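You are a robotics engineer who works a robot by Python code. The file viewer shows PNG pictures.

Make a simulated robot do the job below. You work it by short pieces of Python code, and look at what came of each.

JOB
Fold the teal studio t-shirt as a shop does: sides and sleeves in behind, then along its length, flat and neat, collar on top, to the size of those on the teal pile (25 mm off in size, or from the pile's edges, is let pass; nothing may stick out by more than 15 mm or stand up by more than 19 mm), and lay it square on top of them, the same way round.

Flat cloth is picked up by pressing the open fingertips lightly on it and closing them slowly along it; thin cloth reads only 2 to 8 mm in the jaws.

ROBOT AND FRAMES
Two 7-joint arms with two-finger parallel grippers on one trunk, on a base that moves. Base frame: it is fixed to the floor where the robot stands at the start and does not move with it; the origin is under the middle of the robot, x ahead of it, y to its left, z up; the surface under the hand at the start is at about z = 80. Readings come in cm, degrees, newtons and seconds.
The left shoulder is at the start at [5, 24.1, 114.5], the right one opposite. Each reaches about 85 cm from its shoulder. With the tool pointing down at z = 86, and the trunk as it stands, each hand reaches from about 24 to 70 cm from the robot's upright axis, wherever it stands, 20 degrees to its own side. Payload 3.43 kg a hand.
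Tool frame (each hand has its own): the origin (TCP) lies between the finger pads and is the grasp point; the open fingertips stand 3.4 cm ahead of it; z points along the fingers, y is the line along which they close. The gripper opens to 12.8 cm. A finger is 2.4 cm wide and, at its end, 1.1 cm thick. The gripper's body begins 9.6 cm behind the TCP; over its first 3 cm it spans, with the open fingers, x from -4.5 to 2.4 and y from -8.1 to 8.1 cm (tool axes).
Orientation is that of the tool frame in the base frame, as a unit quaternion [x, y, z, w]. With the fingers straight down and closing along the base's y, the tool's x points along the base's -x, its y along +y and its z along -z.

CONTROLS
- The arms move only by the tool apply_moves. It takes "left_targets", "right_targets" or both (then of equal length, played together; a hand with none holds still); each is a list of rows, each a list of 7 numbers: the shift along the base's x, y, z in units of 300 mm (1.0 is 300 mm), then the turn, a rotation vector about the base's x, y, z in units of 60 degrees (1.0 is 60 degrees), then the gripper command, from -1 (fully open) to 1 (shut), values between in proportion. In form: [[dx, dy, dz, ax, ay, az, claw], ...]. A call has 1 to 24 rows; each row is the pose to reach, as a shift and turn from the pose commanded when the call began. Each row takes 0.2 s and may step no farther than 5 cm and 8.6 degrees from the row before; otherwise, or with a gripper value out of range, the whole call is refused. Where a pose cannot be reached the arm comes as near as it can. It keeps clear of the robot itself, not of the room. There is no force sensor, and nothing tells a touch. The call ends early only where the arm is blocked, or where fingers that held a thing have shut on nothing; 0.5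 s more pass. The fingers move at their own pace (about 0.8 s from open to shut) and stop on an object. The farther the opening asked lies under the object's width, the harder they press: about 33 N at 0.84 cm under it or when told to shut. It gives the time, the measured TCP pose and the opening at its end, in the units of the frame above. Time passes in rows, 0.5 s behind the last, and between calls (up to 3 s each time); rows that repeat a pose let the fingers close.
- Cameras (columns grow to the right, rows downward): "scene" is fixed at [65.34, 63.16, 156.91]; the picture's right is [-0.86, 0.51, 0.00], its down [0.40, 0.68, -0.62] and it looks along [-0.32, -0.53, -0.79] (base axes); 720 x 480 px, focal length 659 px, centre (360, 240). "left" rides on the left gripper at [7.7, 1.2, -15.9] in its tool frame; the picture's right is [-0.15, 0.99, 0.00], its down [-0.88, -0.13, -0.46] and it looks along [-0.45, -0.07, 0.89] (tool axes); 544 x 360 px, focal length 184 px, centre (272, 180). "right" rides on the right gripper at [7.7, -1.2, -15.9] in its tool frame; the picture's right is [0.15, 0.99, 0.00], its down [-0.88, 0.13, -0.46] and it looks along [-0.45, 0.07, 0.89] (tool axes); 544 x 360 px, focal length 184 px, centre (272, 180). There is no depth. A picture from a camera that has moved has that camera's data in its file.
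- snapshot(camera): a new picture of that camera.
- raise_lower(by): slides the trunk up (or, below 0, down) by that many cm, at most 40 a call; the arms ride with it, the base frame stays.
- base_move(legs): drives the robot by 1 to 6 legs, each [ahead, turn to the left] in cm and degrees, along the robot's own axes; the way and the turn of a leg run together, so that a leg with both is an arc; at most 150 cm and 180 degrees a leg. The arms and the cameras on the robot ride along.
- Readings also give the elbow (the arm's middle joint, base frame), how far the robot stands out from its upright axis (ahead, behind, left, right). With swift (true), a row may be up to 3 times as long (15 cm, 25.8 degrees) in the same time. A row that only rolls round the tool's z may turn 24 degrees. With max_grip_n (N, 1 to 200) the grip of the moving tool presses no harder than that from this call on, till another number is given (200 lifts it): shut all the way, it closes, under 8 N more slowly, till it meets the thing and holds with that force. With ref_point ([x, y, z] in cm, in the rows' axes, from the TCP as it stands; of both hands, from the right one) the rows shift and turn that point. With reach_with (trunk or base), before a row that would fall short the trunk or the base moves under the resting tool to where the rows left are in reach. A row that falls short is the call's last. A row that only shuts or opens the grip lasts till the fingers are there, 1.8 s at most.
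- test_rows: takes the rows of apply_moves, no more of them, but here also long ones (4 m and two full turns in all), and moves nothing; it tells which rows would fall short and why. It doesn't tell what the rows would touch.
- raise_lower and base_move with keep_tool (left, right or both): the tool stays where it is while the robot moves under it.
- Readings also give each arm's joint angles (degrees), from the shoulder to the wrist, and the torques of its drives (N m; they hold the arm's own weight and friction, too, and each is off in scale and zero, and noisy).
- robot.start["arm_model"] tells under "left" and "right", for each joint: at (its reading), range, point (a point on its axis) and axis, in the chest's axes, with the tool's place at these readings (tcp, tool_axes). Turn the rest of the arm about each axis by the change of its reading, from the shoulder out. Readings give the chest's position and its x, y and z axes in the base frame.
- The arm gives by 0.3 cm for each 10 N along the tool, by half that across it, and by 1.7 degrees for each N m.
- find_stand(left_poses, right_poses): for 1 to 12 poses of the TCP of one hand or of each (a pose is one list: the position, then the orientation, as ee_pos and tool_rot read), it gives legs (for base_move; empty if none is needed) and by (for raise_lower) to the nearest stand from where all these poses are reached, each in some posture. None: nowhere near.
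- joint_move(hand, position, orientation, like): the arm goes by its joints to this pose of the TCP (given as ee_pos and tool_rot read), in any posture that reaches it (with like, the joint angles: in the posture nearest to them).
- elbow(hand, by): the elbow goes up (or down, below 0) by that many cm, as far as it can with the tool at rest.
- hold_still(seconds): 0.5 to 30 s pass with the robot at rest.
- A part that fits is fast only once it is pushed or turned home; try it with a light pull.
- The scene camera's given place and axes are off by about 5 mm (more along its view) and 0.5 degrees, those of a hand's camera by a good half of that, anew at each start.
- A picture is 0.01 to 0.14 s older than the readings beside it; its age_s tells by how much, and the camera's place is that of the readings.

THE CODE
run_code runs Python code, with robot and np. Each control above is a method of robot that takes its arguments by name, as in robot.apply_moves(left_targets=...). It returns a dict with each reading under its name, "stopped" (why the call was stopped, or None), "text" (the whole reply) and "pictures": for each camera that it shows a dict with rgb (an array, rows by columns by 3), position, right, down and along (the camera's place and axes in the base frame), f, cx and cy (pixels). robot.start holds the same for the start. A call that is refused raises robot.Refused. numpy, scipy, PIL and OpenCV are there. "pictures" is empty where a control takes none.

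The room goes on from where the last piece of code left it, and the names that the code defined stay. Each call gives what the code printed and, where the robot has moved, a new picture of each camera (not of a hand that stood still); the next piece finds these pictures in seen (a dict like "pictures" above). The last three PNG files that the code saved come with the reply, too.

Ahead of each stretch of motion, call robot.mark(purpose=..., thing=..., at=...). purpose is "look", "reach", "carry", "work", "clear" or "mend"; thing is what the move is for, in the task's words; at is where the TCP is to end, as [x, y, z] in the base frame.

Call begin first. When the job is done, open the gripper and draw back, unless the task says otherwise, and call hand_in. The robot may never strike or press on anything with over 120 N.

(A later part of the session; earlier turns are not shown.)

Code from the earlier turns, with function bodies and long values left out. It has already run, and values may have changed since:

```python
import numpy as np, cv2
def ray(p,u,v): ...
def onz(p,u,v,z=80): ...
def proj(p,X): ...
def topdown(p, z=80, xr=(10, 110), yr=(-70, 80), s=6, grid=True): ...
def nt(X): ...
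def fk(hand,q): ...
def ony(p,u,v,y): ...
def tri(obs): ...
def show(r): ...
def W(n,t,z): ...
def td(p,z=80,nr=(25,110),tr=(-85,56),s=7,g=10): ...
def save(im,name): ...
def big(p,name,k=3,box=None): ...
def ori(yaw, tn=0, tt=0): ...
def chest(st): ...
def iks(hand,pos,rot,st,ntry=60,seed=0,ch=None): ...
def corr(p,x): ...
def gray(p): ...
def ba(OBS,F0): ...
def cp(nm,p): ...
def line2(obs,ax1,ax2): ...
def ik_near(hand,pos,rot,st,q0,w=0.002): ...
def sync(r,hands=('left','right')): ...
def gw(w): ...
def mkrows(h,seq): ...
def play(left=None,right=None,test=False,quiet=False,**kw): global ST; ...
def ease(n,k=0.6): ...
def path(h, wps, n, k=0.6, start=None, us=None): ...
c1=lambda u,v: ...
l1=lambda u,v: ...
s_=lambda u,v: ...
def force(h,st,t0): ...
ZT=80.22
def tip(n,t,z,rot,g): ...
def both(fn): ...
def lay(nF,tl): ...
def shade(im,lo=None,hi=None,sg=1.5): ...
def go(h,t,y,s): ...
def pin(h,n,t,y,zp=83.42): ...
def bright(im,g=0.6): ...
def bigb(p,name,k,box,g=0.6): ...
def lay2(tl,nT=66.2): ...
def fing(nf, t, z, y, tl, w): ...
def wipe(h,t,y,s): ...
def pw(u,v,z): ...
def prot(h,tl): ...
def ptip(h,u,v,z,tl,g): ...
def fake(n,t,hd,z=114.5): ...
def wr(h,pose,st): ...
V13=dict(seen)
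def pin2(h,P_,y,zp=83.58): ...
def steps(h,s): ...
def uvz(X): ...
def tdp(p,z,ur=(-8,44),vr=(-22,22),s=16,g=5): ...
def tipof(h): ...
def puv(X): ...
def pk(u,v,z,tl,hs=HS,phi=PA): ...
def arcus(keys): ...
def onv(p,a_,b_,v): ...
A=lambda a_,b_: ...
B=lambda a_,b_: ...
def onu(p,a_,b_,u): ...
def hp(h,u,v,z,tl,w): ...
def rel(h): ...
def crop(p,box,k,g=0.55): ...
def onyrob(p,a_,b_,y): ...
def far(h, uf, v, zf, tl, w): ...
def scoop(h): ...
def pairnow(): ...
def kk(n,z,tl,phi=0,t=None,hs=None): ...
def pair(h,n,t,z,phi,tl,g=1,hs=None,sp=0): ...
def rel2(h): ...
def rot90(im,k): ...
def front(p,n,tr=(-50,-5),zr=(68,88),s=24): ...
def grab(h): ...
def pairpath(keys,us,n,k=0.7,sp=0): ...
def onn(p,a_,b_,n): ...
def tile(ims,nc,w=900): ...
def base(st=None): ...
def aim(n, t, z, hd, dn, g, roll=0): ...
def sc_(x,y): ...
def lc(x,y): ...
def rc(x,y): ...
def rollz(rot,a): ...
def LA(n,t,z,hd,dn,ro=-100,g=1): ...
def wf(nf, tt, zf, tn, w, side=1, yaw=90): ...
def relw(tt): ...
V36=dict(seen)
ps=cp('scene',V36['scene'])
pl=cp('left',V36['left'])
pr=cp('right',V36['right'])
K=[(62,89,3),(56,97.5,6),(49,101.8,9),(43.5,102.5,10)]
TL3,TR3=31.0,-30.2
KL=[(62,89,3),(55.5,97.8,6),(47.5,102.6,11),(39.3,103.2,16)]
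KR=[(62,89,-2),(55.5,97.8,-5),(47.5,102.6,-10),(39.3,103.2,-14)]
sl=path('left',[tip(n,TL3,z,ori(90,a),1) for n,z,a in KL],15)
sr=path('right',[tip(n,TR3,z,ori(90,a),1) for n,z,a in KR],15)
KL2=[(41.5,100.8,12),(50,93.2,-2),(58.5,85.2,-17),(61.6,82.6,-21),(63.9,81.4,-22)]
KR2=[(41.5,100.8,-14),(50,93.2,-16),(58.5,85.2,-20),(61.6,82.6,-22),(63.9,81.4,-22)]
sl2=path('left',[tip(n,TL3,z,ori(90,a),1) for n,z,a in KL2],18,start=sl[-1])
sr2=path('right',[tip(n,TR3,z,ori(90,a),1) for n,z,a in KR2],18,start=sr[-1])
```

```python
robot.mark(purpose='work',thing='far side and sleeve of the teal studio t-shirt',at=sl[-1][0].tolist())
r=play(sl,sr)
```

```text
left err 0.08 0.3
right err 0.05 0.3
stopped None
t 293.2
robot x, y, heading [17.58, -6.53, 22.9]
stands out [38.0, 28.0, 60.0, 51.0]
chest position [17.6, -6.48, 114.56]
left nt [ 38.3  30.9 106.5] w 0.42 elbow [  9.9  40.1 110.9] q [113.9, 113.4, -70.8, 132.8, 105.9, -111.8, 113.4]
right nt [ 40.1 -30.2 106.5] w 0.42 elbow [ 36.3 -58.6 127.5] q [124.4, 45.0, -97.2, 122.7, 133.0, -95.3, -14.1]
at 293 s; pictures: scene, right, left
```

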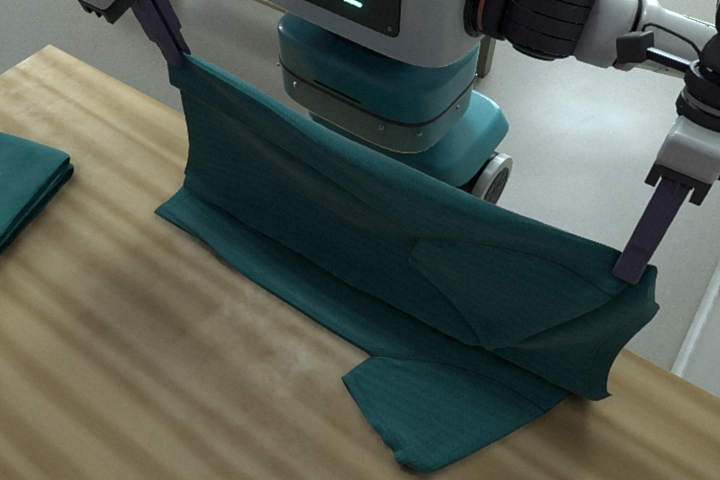

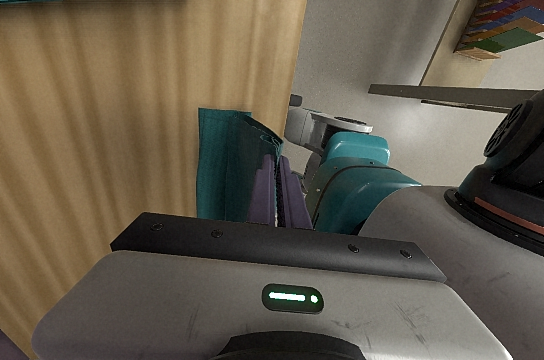

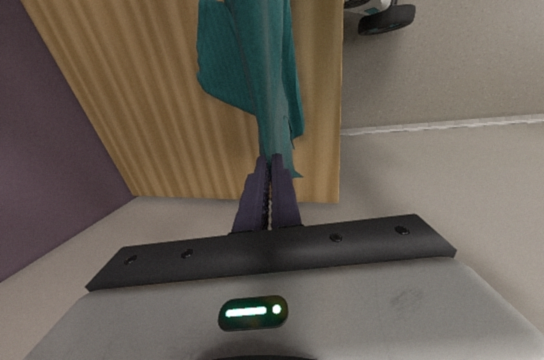

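```python
V37=dict(seen)
ps=cp('scene',V37['scene']); pl=cp('left',V37['left']); pr=cp('right',V37['right'])
save(bright(td(ps,ZT,(25,68),(-40,40),17,5),0.5),'a.png')
save(crop(pr,(170,90,330,230),7,0.5),'b.png')
save(crop(ps,(140,170,440,400),5,0.4),'c.png')
```

```text
at 293 s; pictures: a.png, b.png, c.png
```

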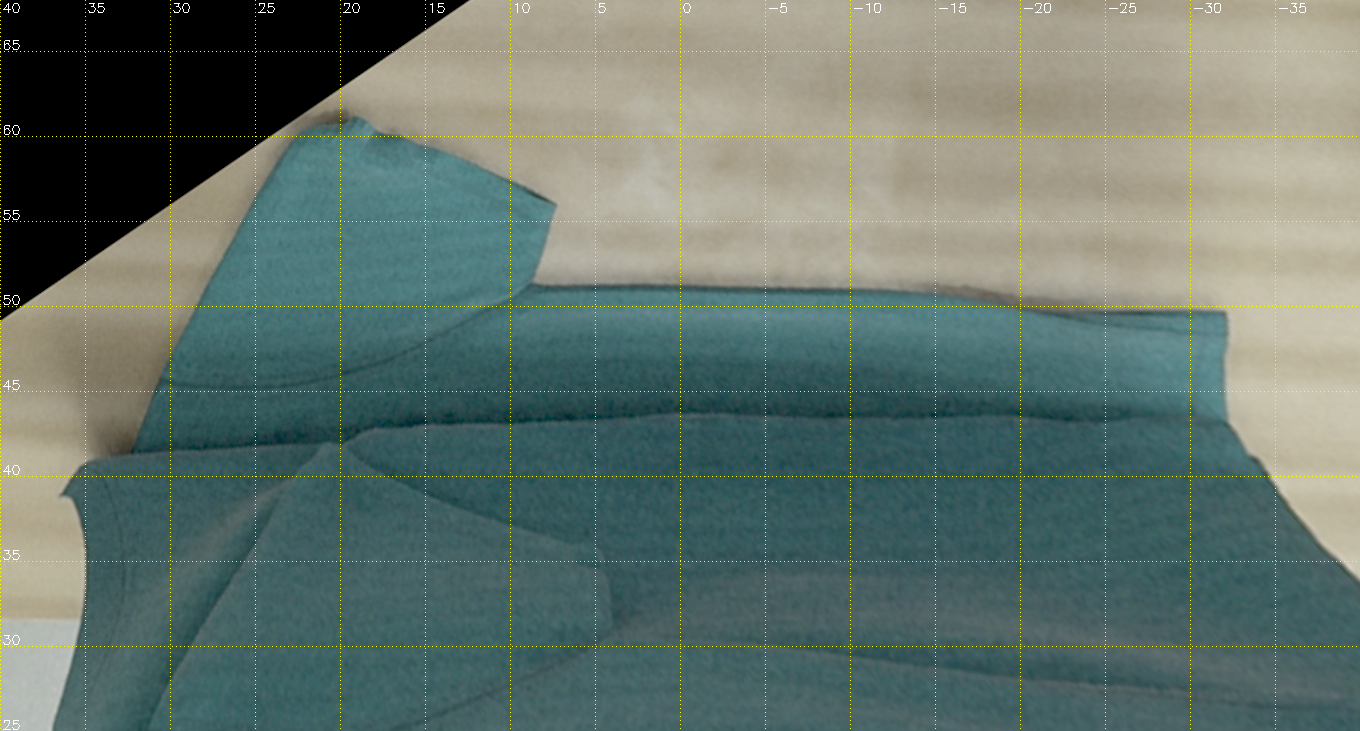

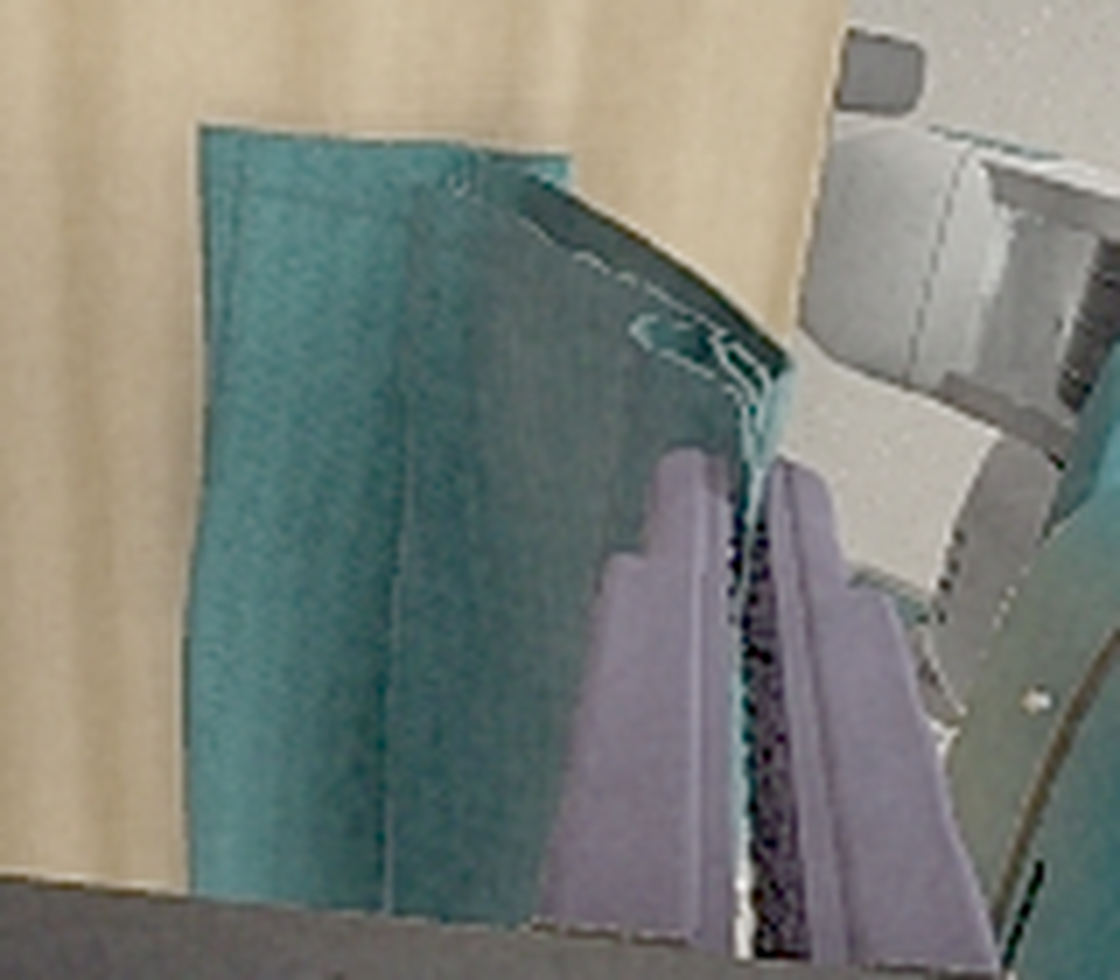

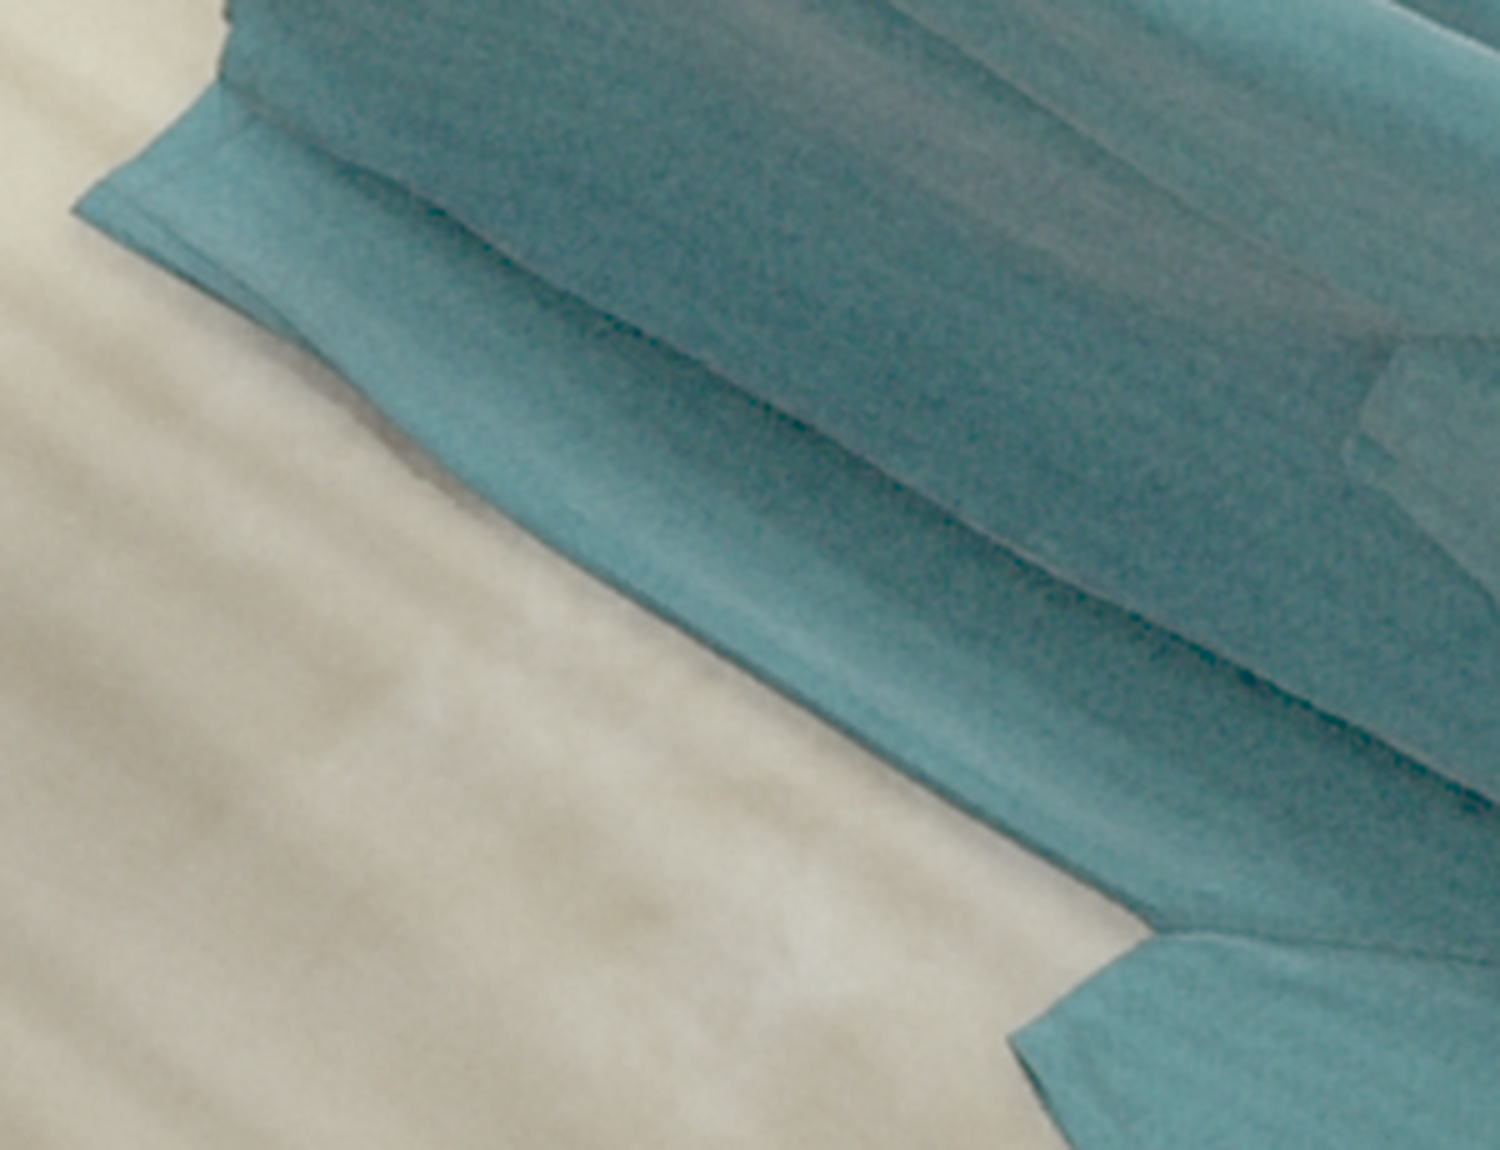

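```python
KL2=[(42.6,101.8,11),(50.5,94,-3),(58.7,85.9,-17),(62,82.8,-21),(64.1,81.4,-22)]
KR2=[(42.6,101.8,-14),(50.5,94,-16),(58.7,85.9,-20),(62,82.8,-22),(64.1,81.4,-22)]
sl2=path('left',[tip(n,TL3,z,ori(90,a),1) for n,z,a in KL2],19)
sr2=path('right',[tip(n,TR3,z,ori(90,a),1) for n,z,a in KR2],19)
print(steps('left',sl2),steps('right',sr2))
t=play(sl2,sr2,test=True)
if 'every row' in t:
    robot.mark(purpose='work',thing='far side and sleeve of the teal studio t-shirt',at=sl2[-1][0].tolist())
    r=play(sl2,sr2)
```

```text
(np.float64(2.47), np.float64(2.9)) (np.float64(2.38), np.float64(0.8))
every row is in reach
left err 0.04 0.2
right err 0.09 0.3
stopped None
t 299.1
robot x, y, heading [17.58, -6.53, 22.9]
stands out [67.0, 28.0, 50.0, 36.0]
chest position [17.59, -6.5, 114.4]
left nt [65.4 31.  84.6] w 0.42 elbow [ 44.6  27.9 111. ] q [82.4, 38.9, -92.2, 35.1, 91.4, -103.1, 87.7]
right nt [ 65.3 -30.2  84.6] w 0.44 elbow [ 48.  -43.2 113.5] q [89.6, 12.4, -109.8, 46.3, 114.6, -94.7, -60.4]
at 299 s; pictures: scene, right, left
```

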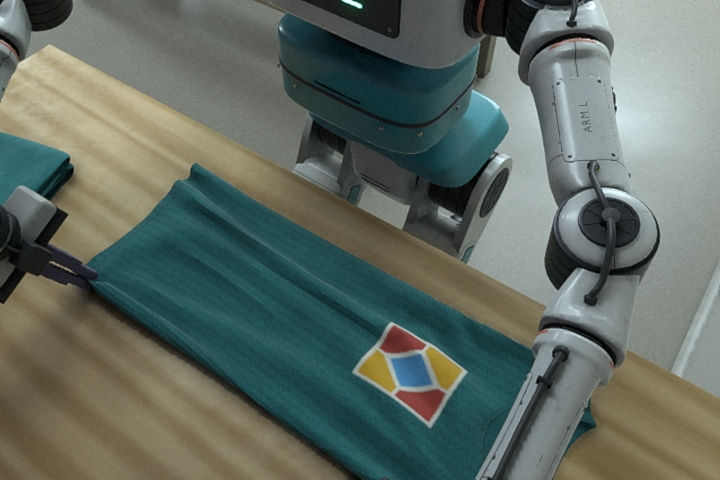

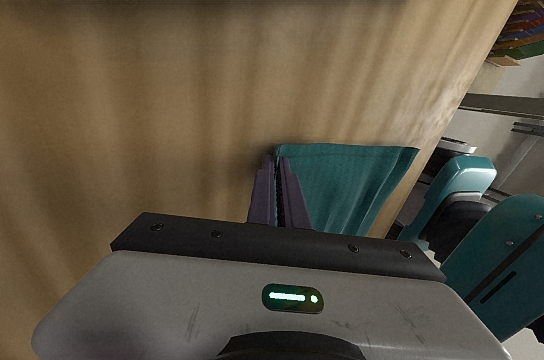

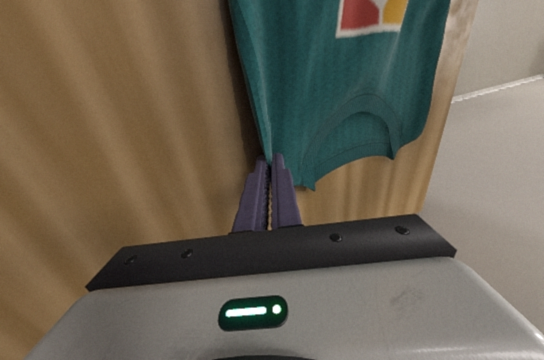

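```python
V38=dict(seen)
ps=cp('scene',V38['scene']); pl=cp('left',V38['left']); pr=cp('right',V38['right'])
save(bright(td(ps,80.8,(30,75),(-40,40),17,5),0.5),'a.png')
save(np.hstack([bright(td(pl,80.8,(32,75),(12,42),20,5),0.6),bright(td(pr,80.8,(32,75),(-38,-10),20,5),0.6)]),'b.png')
save(crop(ps,(70,150,370,480),4,0.4),'c.png')
```

```text
at 299 s; pictures: a.png, b.png, c.png
```

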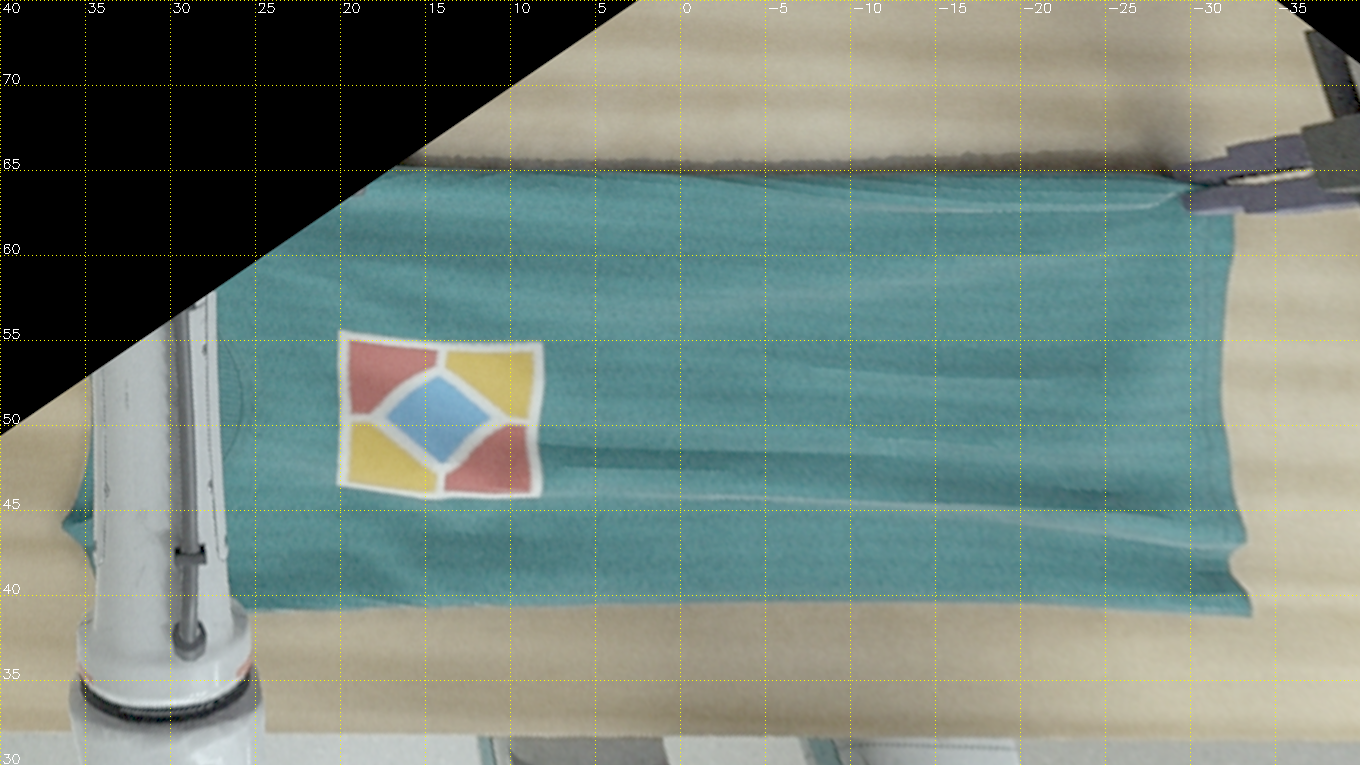

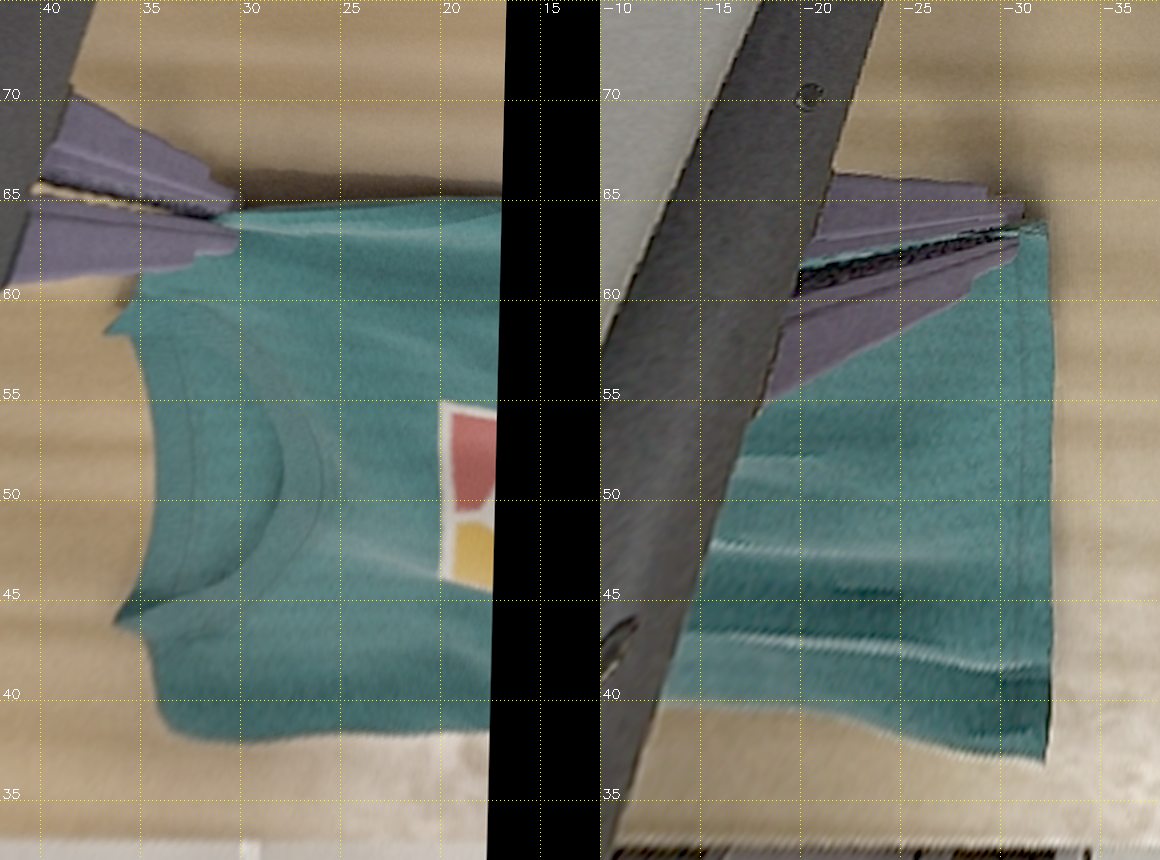

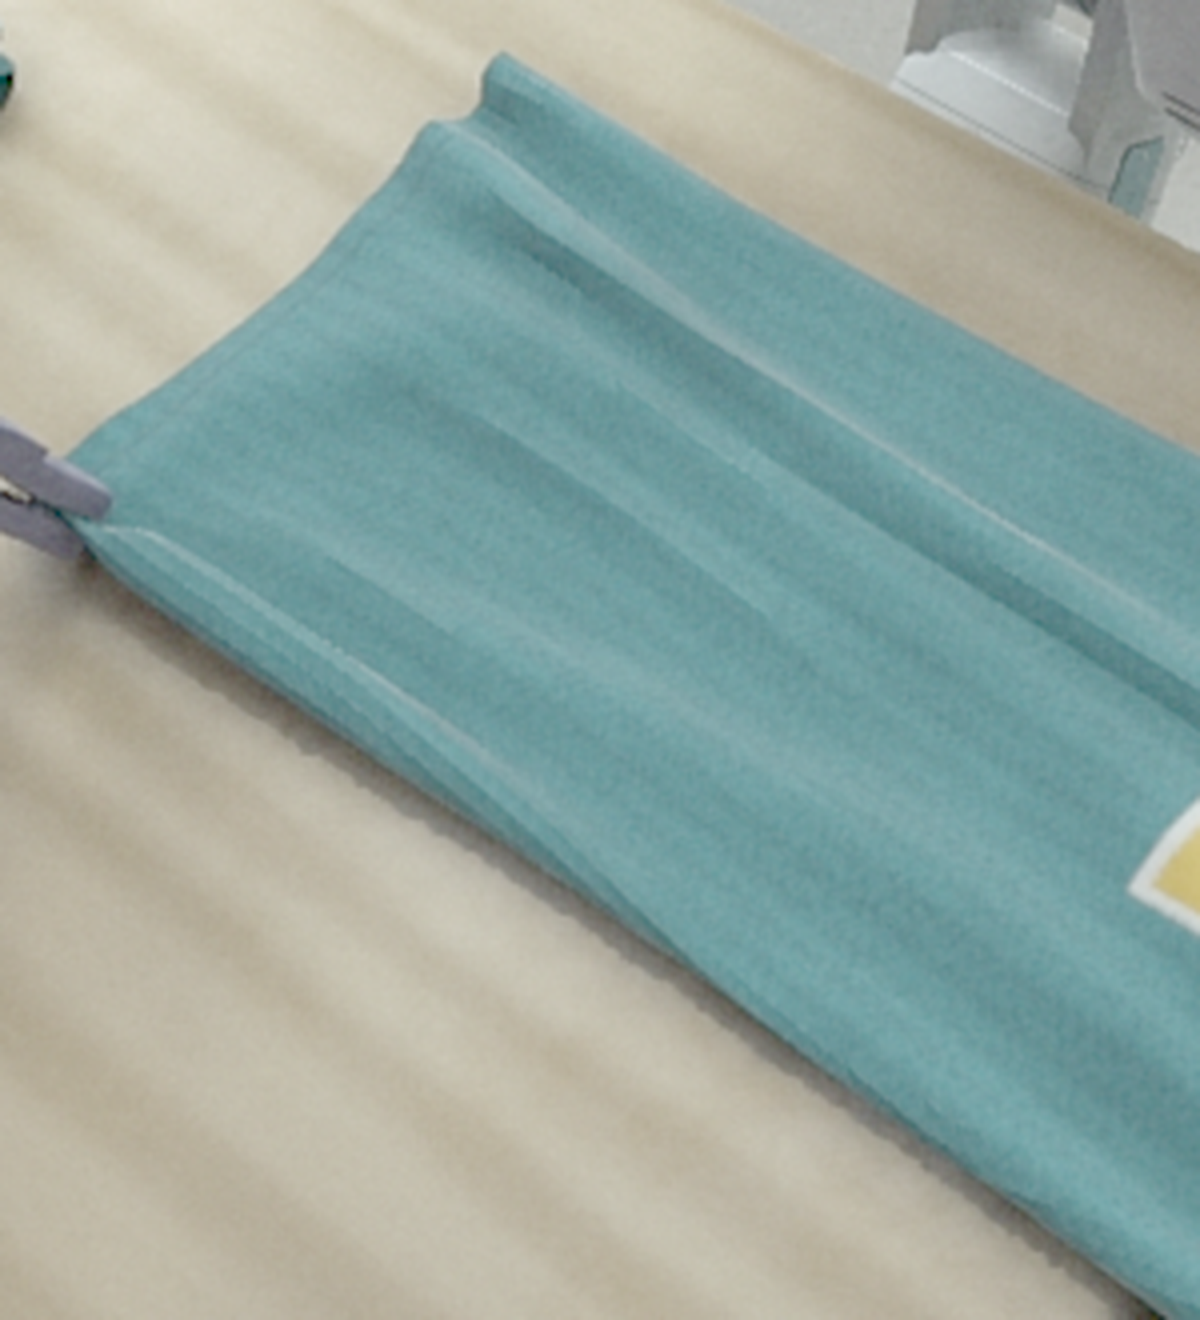

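```python
def relf(tt,dr):
    s=[wf(63.9,tt,81.5,-21,1.7,-1),wf(64.1,tt,81.4,-17,3.0,-1),wf(64.9,tt,81.2,-11,3.2,-1),wf(65.8,tt,81.1,-5,3.2,-1),wf(66.3,tt,80.9,0,3.2,-1),wf(66.4,tt,80.35,0,3.2,-1),wf(66.4+dr*0.4,tt,80.32,0,3.2,-1),wf(66.4+dr,tt,80.32,0,3.2,-1),wf(66.4+dr,tt,80.5,0,3.2,-1),wf(66.4+dr,tt,83,0,3.6,-1)]
    return s
sl=relf(TL3,0.5); sr=relf(TR3,1.6)
hl=pair('left',54,9,94,90,0,gw(6),hs=8,sp=5); hr=pair('right',54,-8,94,90,0,gw(6),hs=8,sp=5)
sl+=path('left',[tip(65,28,89,ori(75),gw(5)),hl],14,start=sl[-1],k=0.2,us=[0,0.18,1])
sr+=path('right',[tip(68,-27,89,ori(105),gw(5)),hr],14,start=sr[-1],k=0.2,us=[0,0.18,1])
print(steps('left',sl),steps('right',sr))
t=play(sl,sr,test=True)
if 'every row' in t:
    robot.mark(purpose='work',thing='side fold of the teal studio t-shirt',at=sl[7][0].tolist())
    r=play(sl[:10],sr[:10],quiet=True)
    robot.mark(purpose='reach',thing='middle of the teal studio t-shirt',at=sl[-1][0].tolist())
    r=play(sl[10:],sr[10:])
```

```text
(np.float64(2.91), np.float64(7.3)) (np.float64(2.7), np.float64(7.3))
every row is in reach
left err 0.1 0.3
right err 0.03 0.1
stopped None
t 305.2
robot x, y, heading [17.58, -6.53, 22.9]
stands out [60.0, 28.0, 57.0, 30.0]
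chest position [17.57, -6.5, 114.55]
left nt [45.6  9.  97.4] w 5.88 elbow [ 34.8  37.4 116.7] q [97.2, 64.4, -82.0, 138.4, 97.8, -96.3, 76.1]
right nt [62.3 -8.  97.4] w 6.06 elbow [ 47.6 -33.  120.6] q [101.8, -6.5, -97.1, 55.9, 108.9, -92.2, -120.1]
at 305 s; pictures: scene, right, left
```

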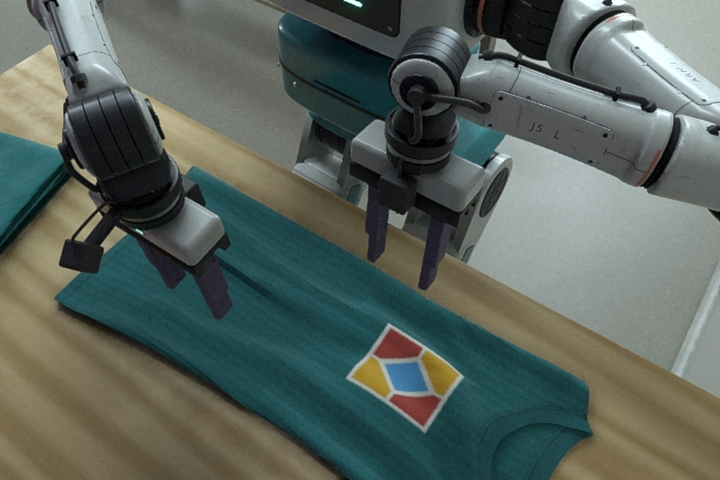

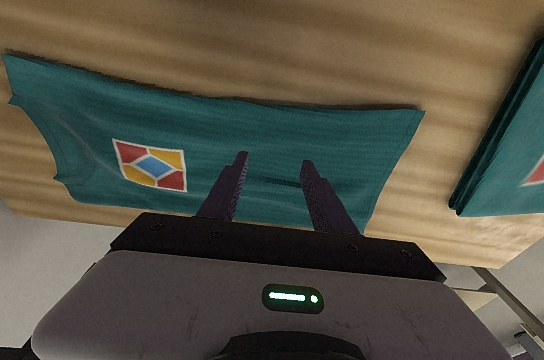

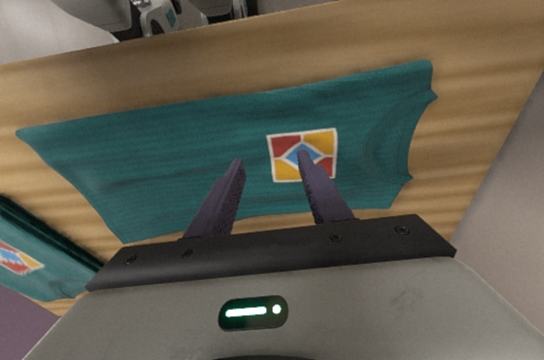

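```python
V39=dict(seen)
ps=cp('scene',V39['scene']); pl=cp('left',V39['left']); pr=cp('right',V39['right'])
save(bright(td(ps,80.8,(32,75),(-40,40),17,5),0.5),'a.png')
save(bright(td(pl,80.8,(32,75),(-40,40),17,5),0.55),'b.png')
save(bright(td(pr,80.8,(32,75),(-40,40),17,5),0.55),'c.png')
print(nt(pl['position']),nt(pr['position']))
```

```text
[ 36.7  10.2 112.3] [ 71.5  -6.7 112.8]
at 305 s; pictures: a.png, b.png, c.png
```

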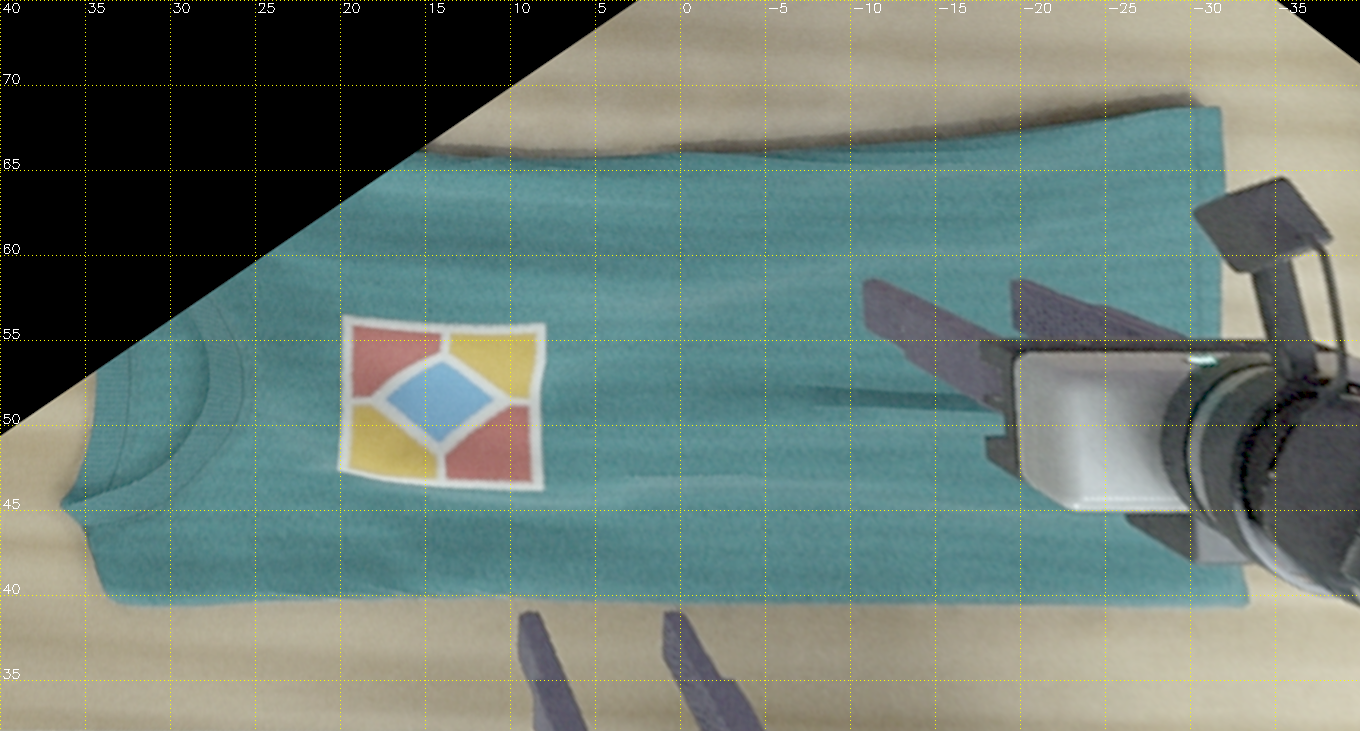

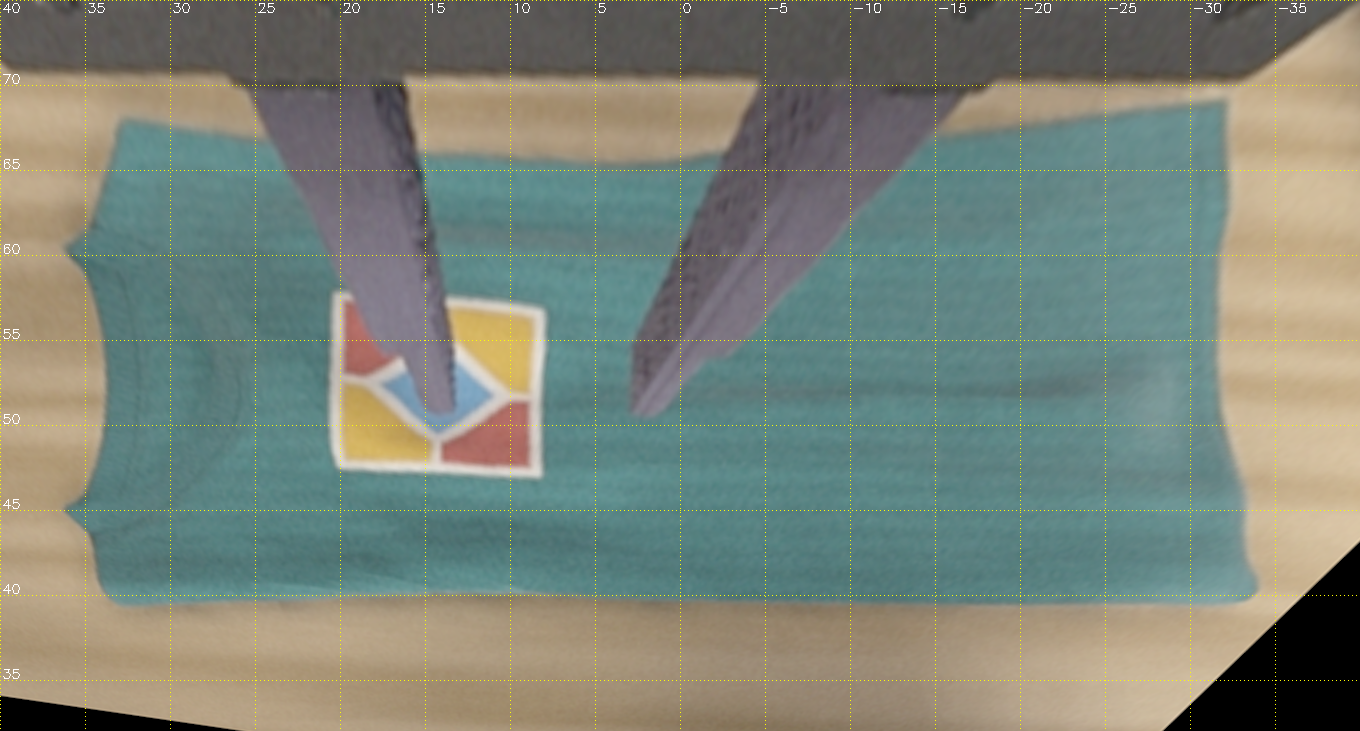

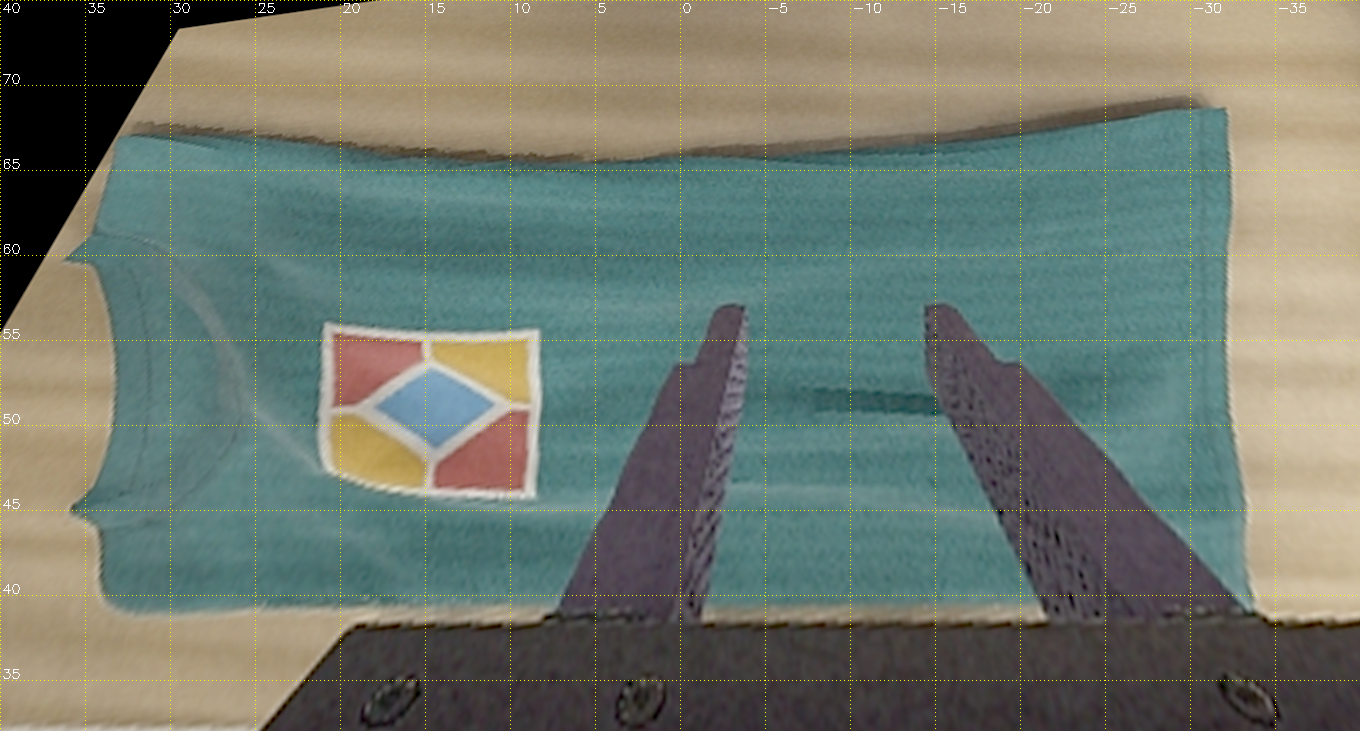

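```python
def pcorners(p,z=81.5,nr=(35,80),tr=(0,30),s=20):
    im=td(p,z,nr,tr,s,0).astype(float)
    m=((im[...,0]>im[...,1]*0.8)&(im[...,2]>im[...,0]*0.8)&(im.sum(-1)>300))
    return im.astype(np.uint8)
for nm,V in (('a',V13),('b',V39)):
    ims=[bright(td(cp(c,V[c]),80.8,(40,66),(2,26),22,2),0.55) for c in ('scene','left','right')]
    save(np.hstack(ims),nm+'.png'); print(nm,[nt(cp(c,V[c])['position']) for c in ('scene','left','right')])
```

```text
a [array([ 85.8,  30.1, 157. ]), array([ 36. ,   2.3, 101.5]), array([ 73.6,   2.2, 101.9])]
b [array([ 85.8,  30.1, 157. ]), array([ 36.7,  10.2, 112.3]), array([ 71.5,  -6.7, 112.8])]
at 305 s; pictures: a.png, b.png
```

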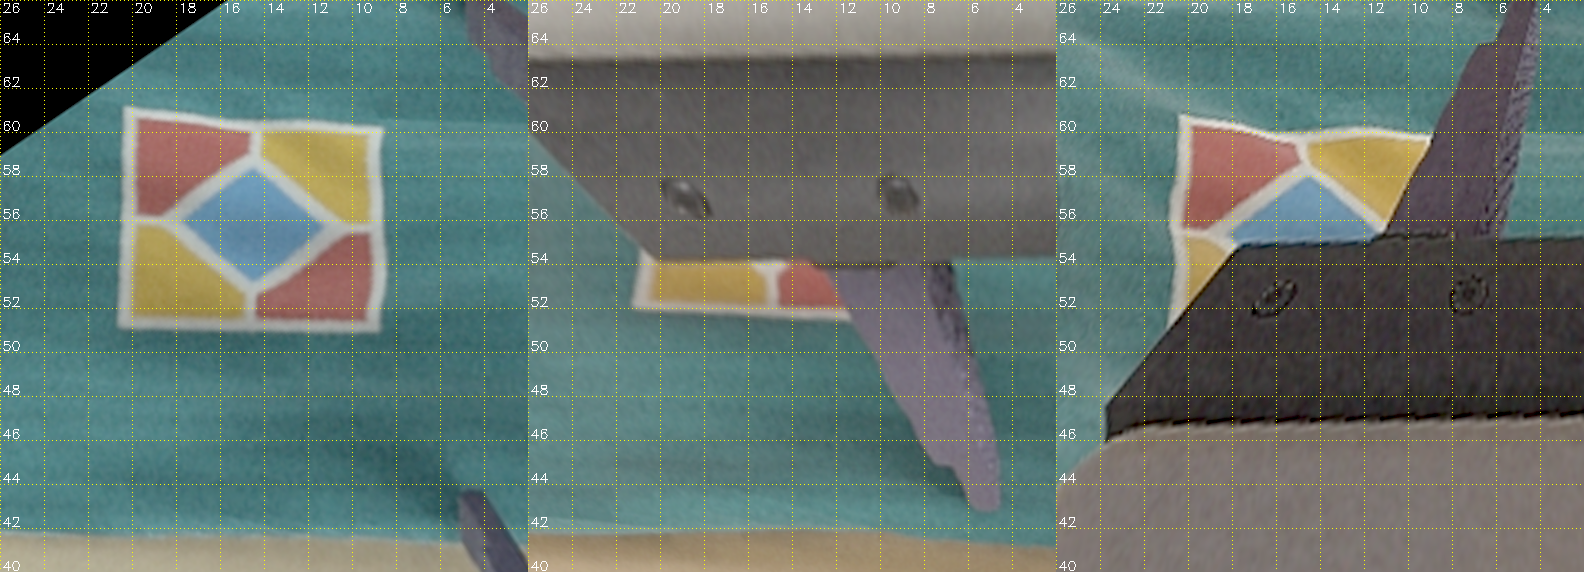

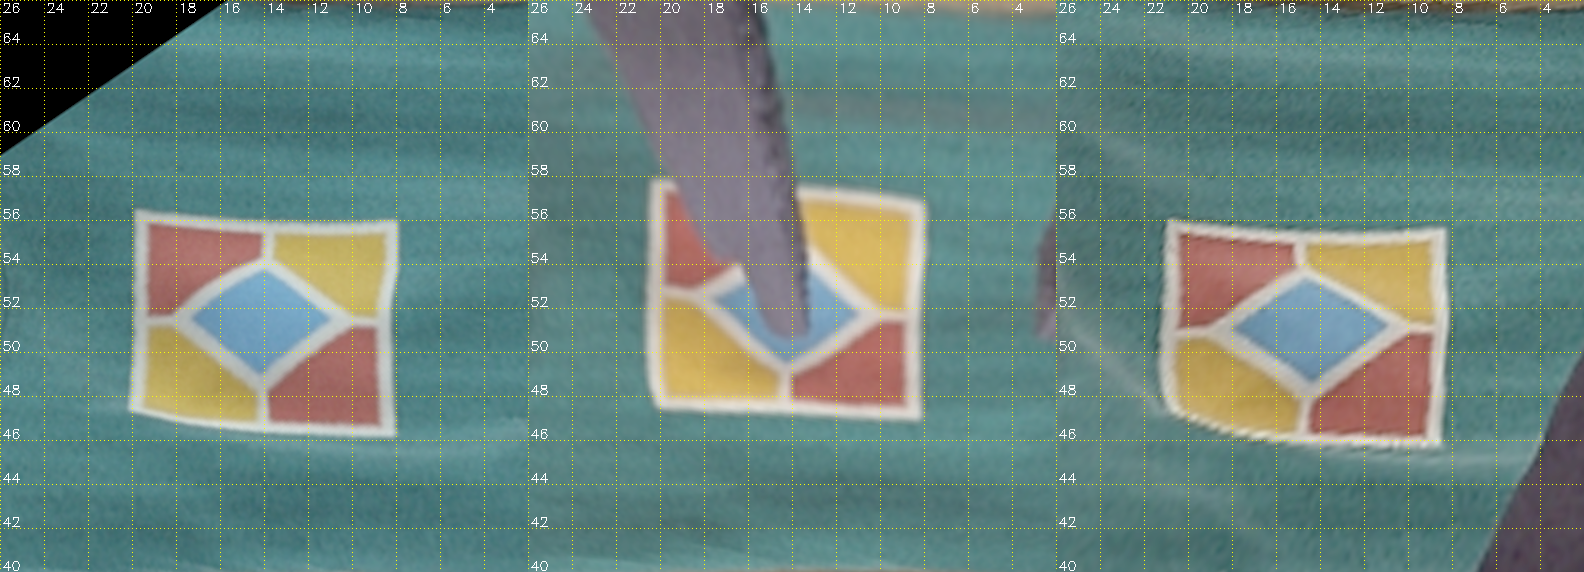

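```python
def mp(z,w,sp,hs=6.2): return [pair(h,53.5,0.5,z,90.4,0,gw(w),hs=hs,sp=sp) for h in ('left','right')]
for sp in (0,2,4,6):
    a,b=mp(80.18,6.5,sp); a0,b0=mp(86,6.5,sp+1,6.5)
    sl=path('left',[a0,a],9,k=0.9); sr=path('right',[b0,b],9,k=0.9)
    print(sp,steps('left',sl),steps('right',sr),nt(a[0]),nt(b[0])); play(sl,sr,test=True)
```

```text
0 (np.float64(2.9), np.float64(1.0)) (np.float64(2.93), np.float64(1.0)) [47.3  0.5 83.6] [59.7  0.5 83.6]
right hand would fall short: row 5, 6, 7, 8, 9 (row 5: the arm would meet the robot's body; short by 2.4 cm and 1.0 degrees; no clear posture reaches the last pose from here; it does with the base 10.0 cm ahead and 0.0 to the left and the trunk moved by -15.0; it does with the tool turned by [14.0, 6.0, 0.0] degrees about the base axes; with reach_with the robot looks for a place from which the rows are in reach)
2 (np.float64(2.9), np.float64(0.5)) (np.float64(2.92), np.float64(0.5)) [47.2  0.5 83.6] [59.8  0.5 83.6]
right hand would fall short: row 4, 5, 6, 7, 8, 9 (row 4: the arm would meet the robot's body; short by 0.9 cm and 0.0 degrees; no clear posture reaches the last pose from here; it does with the base 10.0 cm ahead and 0.0 to the left and the trunk moved by -15.0; it does with the tool turned by [14.0, 6.0, -1.0] degrees about the base axes; with reach_with the robot looks for a place from which the rows are in reach)
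4 (np.float64(2.89), np.float64(0.4)) (np.float64(2.92), np.float64(0.4)) [47.1  0.5 83.6] [59.9  0.5 83.6]
right hand would fall short: row 4, 5, 6, 7, 8, 9 (row 4: the arm would meet the robot's body; short by 1.5 cm and 0.0 degrees; no clear posture reaches the last pose from here; it does with the base 10.0 cm ahead and 0.0 to the left; it does with the tool turned by [14.0, 6.0, -1.0] degrees about the base axes; with reach_with the robot looks for a place from which the rows are in reach)
6 (np.float64(2.89), np.float64(0.5)) (np.float64(2.92), np.float64(0.5)) [46.9  0.5 83.6] [60.1  0.5 83.6]
right hand would fall short: row 4, 5, 6, 7, 8, 9 (row 4: the arm would meet the robot's body; short by 1.9 cm and 0.0 degrees; no clear posture reaches the last pose from here; it does with the base 10.0 cm ahead and 0.0 to the left; it does with the tool turned by [14.0, 6.0, -2.0] degrees about the base axes; with reach_with the robot looks for a place from which the rows are in reach)
at 305 s; pictures: scene
```

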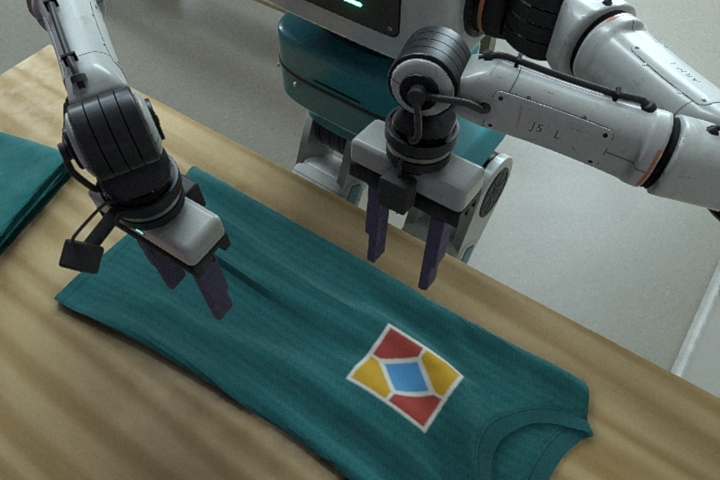

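```python
def one(h,z,sp,hs=6.2,w=6.5,tl=0): return pair(h,53.5,0.5,z,90.4,tl,gw(w),hs=hs,sp=sp)
for sp in (0,4):
    sl=path('left',[(W(47,22,97),ori(0),gw(6))],9); sr=path('right',[one('right',86,sp),one('right',80.18,sp)],9,k=0.9)
    print('left away',sp); play(sl,sr,test=True)
for spl,spr in ((4,2),(8,2),(8,0),(12,0),(8,4),(12,4)):
    sl=path('left',[one('left',86,spl),one('left',80.18,spl)],9,k=0.9); sr=path('right',[one('right',86,spr),one('right',80.18,spr)],9,k=0.9)
    print(spl,spr); play(sl,sr,test=True)
```

```text
left away 0
right hand would fall short: row 5, 6, 7, 8, 9 (row 5: the arm would meet the robot's body; short by 1.8 cm and 1.0 degrees; no clear posture reaches the last pose from here; it does with the base 10.0 cm ahead and 0.0 to the left and the trunk moved by -15.0; it does with the tool turned by [14.0, 6.0, 0.0] degrees about the base axes; with reach_with the robot looks for a place from which the rows are in reach)
left away 4
right hand would fall short: row 4, 5, 6, 7, 8, 9 (row 4: the arm would meet the robot's body; short by 0.9 cm and 0.0 degrees; no clear posture reaches the last pose from here; it does with the base 10.0 cm ahead and 0.0 to the left; it does with the tool turned by [14.0, 6.0, -1.0] degrees about the base axes; with reach_with the robot looks for a place from which the rows are in reach)
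4 2
right hand would fall short: row 5, 6, 7, 8, 9 (row 5: the arm would meet the robot's body; short by 2.3 cm and 1.0 degrees; no clear posture reaches the last pose from here; it does with the base 10.0 cm ahead and 0.0 to the left and the trunk moved by -15.0; it does with the tool turned by [14.0, 6.0, -1.0] degrees about the base axes; with reach_with the robot looks for a place from which the rows are in reach)
8 2
right hand would fall short: row 5, 6, 7, 8, 9 (row 5: the arm would meet the robot's body; short by 2.3 cm and 1.0 degrees; no clear posture reaches the last pose from here; it does with the base 10.0 cm ahead and 0.0 to the left and the trunk moved by -15.0; it does with the tool turned by [14.0, 6.0, -1.0] degrees about the base axes; with reach_with the robot looks for a place from which the rows are in reach)
8 0
right hand would fall short: row 5, 6, 7, 8, 9 (row 5: the arm would meet the robot's body; short by 1.8 cm and 1.0 degrees; no clear posture reaches the last pose from here; it does with the base 10.0 cm ahead and 0.0 to the left and the trunk moved by -15.0; it does with the tool turned by [14.0, 6.0, 0.0] degrees about the base axes; with reach_with the robot looks for a place from which the rows are in reach)
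12 0
right hand would fall short: row 5, 6, 7, 8, 9 (row 5: the arm would meet the robot's body; short by 1.8 cm and 1.0 degrees; no clear posture reaches the last pose from here; it does with the base 10.0 cm ahead and 0.0 to the left and the trunk moved by -15.0; it does with the tool turned by [14.0, 6.0, 0.0] degrees about the base axes; with reach_with the robot looks for a place from which the rows are in reach)
8 4
right hand would fall short: row 4, 5, 6, 7, 8, 9 (row 4: the arm would meet the robot's body; short by 0.9 cm and 0.0 degrees; no clear posture reaches the last pose from here; it does with the base 10.0 cm ahead and 0.0 to the left; it does with the tool turned by [14.0, 6.0, -1.0] degrees about the base axes; with reach_with the robot looks for a place from which the rows are in reach)
12 4
right hand would fall short: row 4, 5, 6, 7, 8, 9 (row 4: the arm would meet the robot's body; short by 0.9 cm and 0.0 degrees; no clear posture reaches the last pose from here; it does with the base 10.0 cm ahead and 0.0 to the left; it does with the tool turned by [14.0, 6.0, -1.0] degrees about the base axes; with reach_with the robot looks for a place from which the rows are in reach)
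at 305 s; pictures: scene
```

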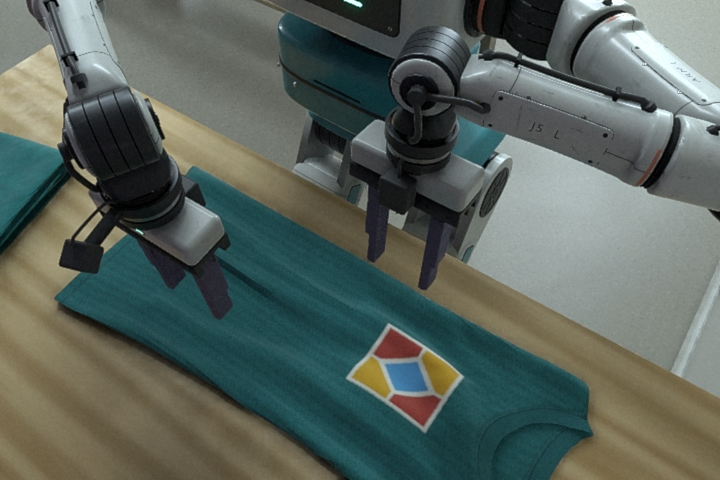

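```python
robot.mark(purpose='reach',thing='middle of the teal studio t-shirt',at=W(59.7,0.5,83.6).tolist())
r=robot.base_move(legs=[[0,22]],keep_tool='both')
ST=r; sync(r); show(r); print(base())
for spl,spr in ((0,0),(2,2),(4,3),(6,4),(8,6)):
    sl=path('left',[one('left',86,spl+1,6.5),one('left',80.18,spl)],9,k=0.9); sr=path('right',[one('right',86,spr+1,6.5),one('right',80.18,spr)],9,k=0.9)
    print(spl,spr); play(sl,sr,test=True)
```

```text
stopped None
t 309.2
robot x, y, heading [17.61, -6.72, 44.9]
stands out [59.0, 28.0, 46.0, 44.0]
chest position [17.57, -6.48, 114.61]
left nt [45.7  9.  97.4] w 5.88 elbow [ 29.2  35.1 117.5] q [95.8, 34.1, -83.9, 118.2, 94.3, -93.9, 64.5]
right nt [62.3 -8.  97.4] w 6.06 elbow [ 56.4 -37.  121.4] q [104.6, 28.5, -99.4, 88.1, 107.7, -89.2, -101.5]
[ 13.2 -13.5  20.1]
0 0
every row is in reach
2 2
every row is in reach
4 3
every row is in reach
6 4
every row is in reach
8 6
every row is in reach
at 309 s; pictures: scene
```

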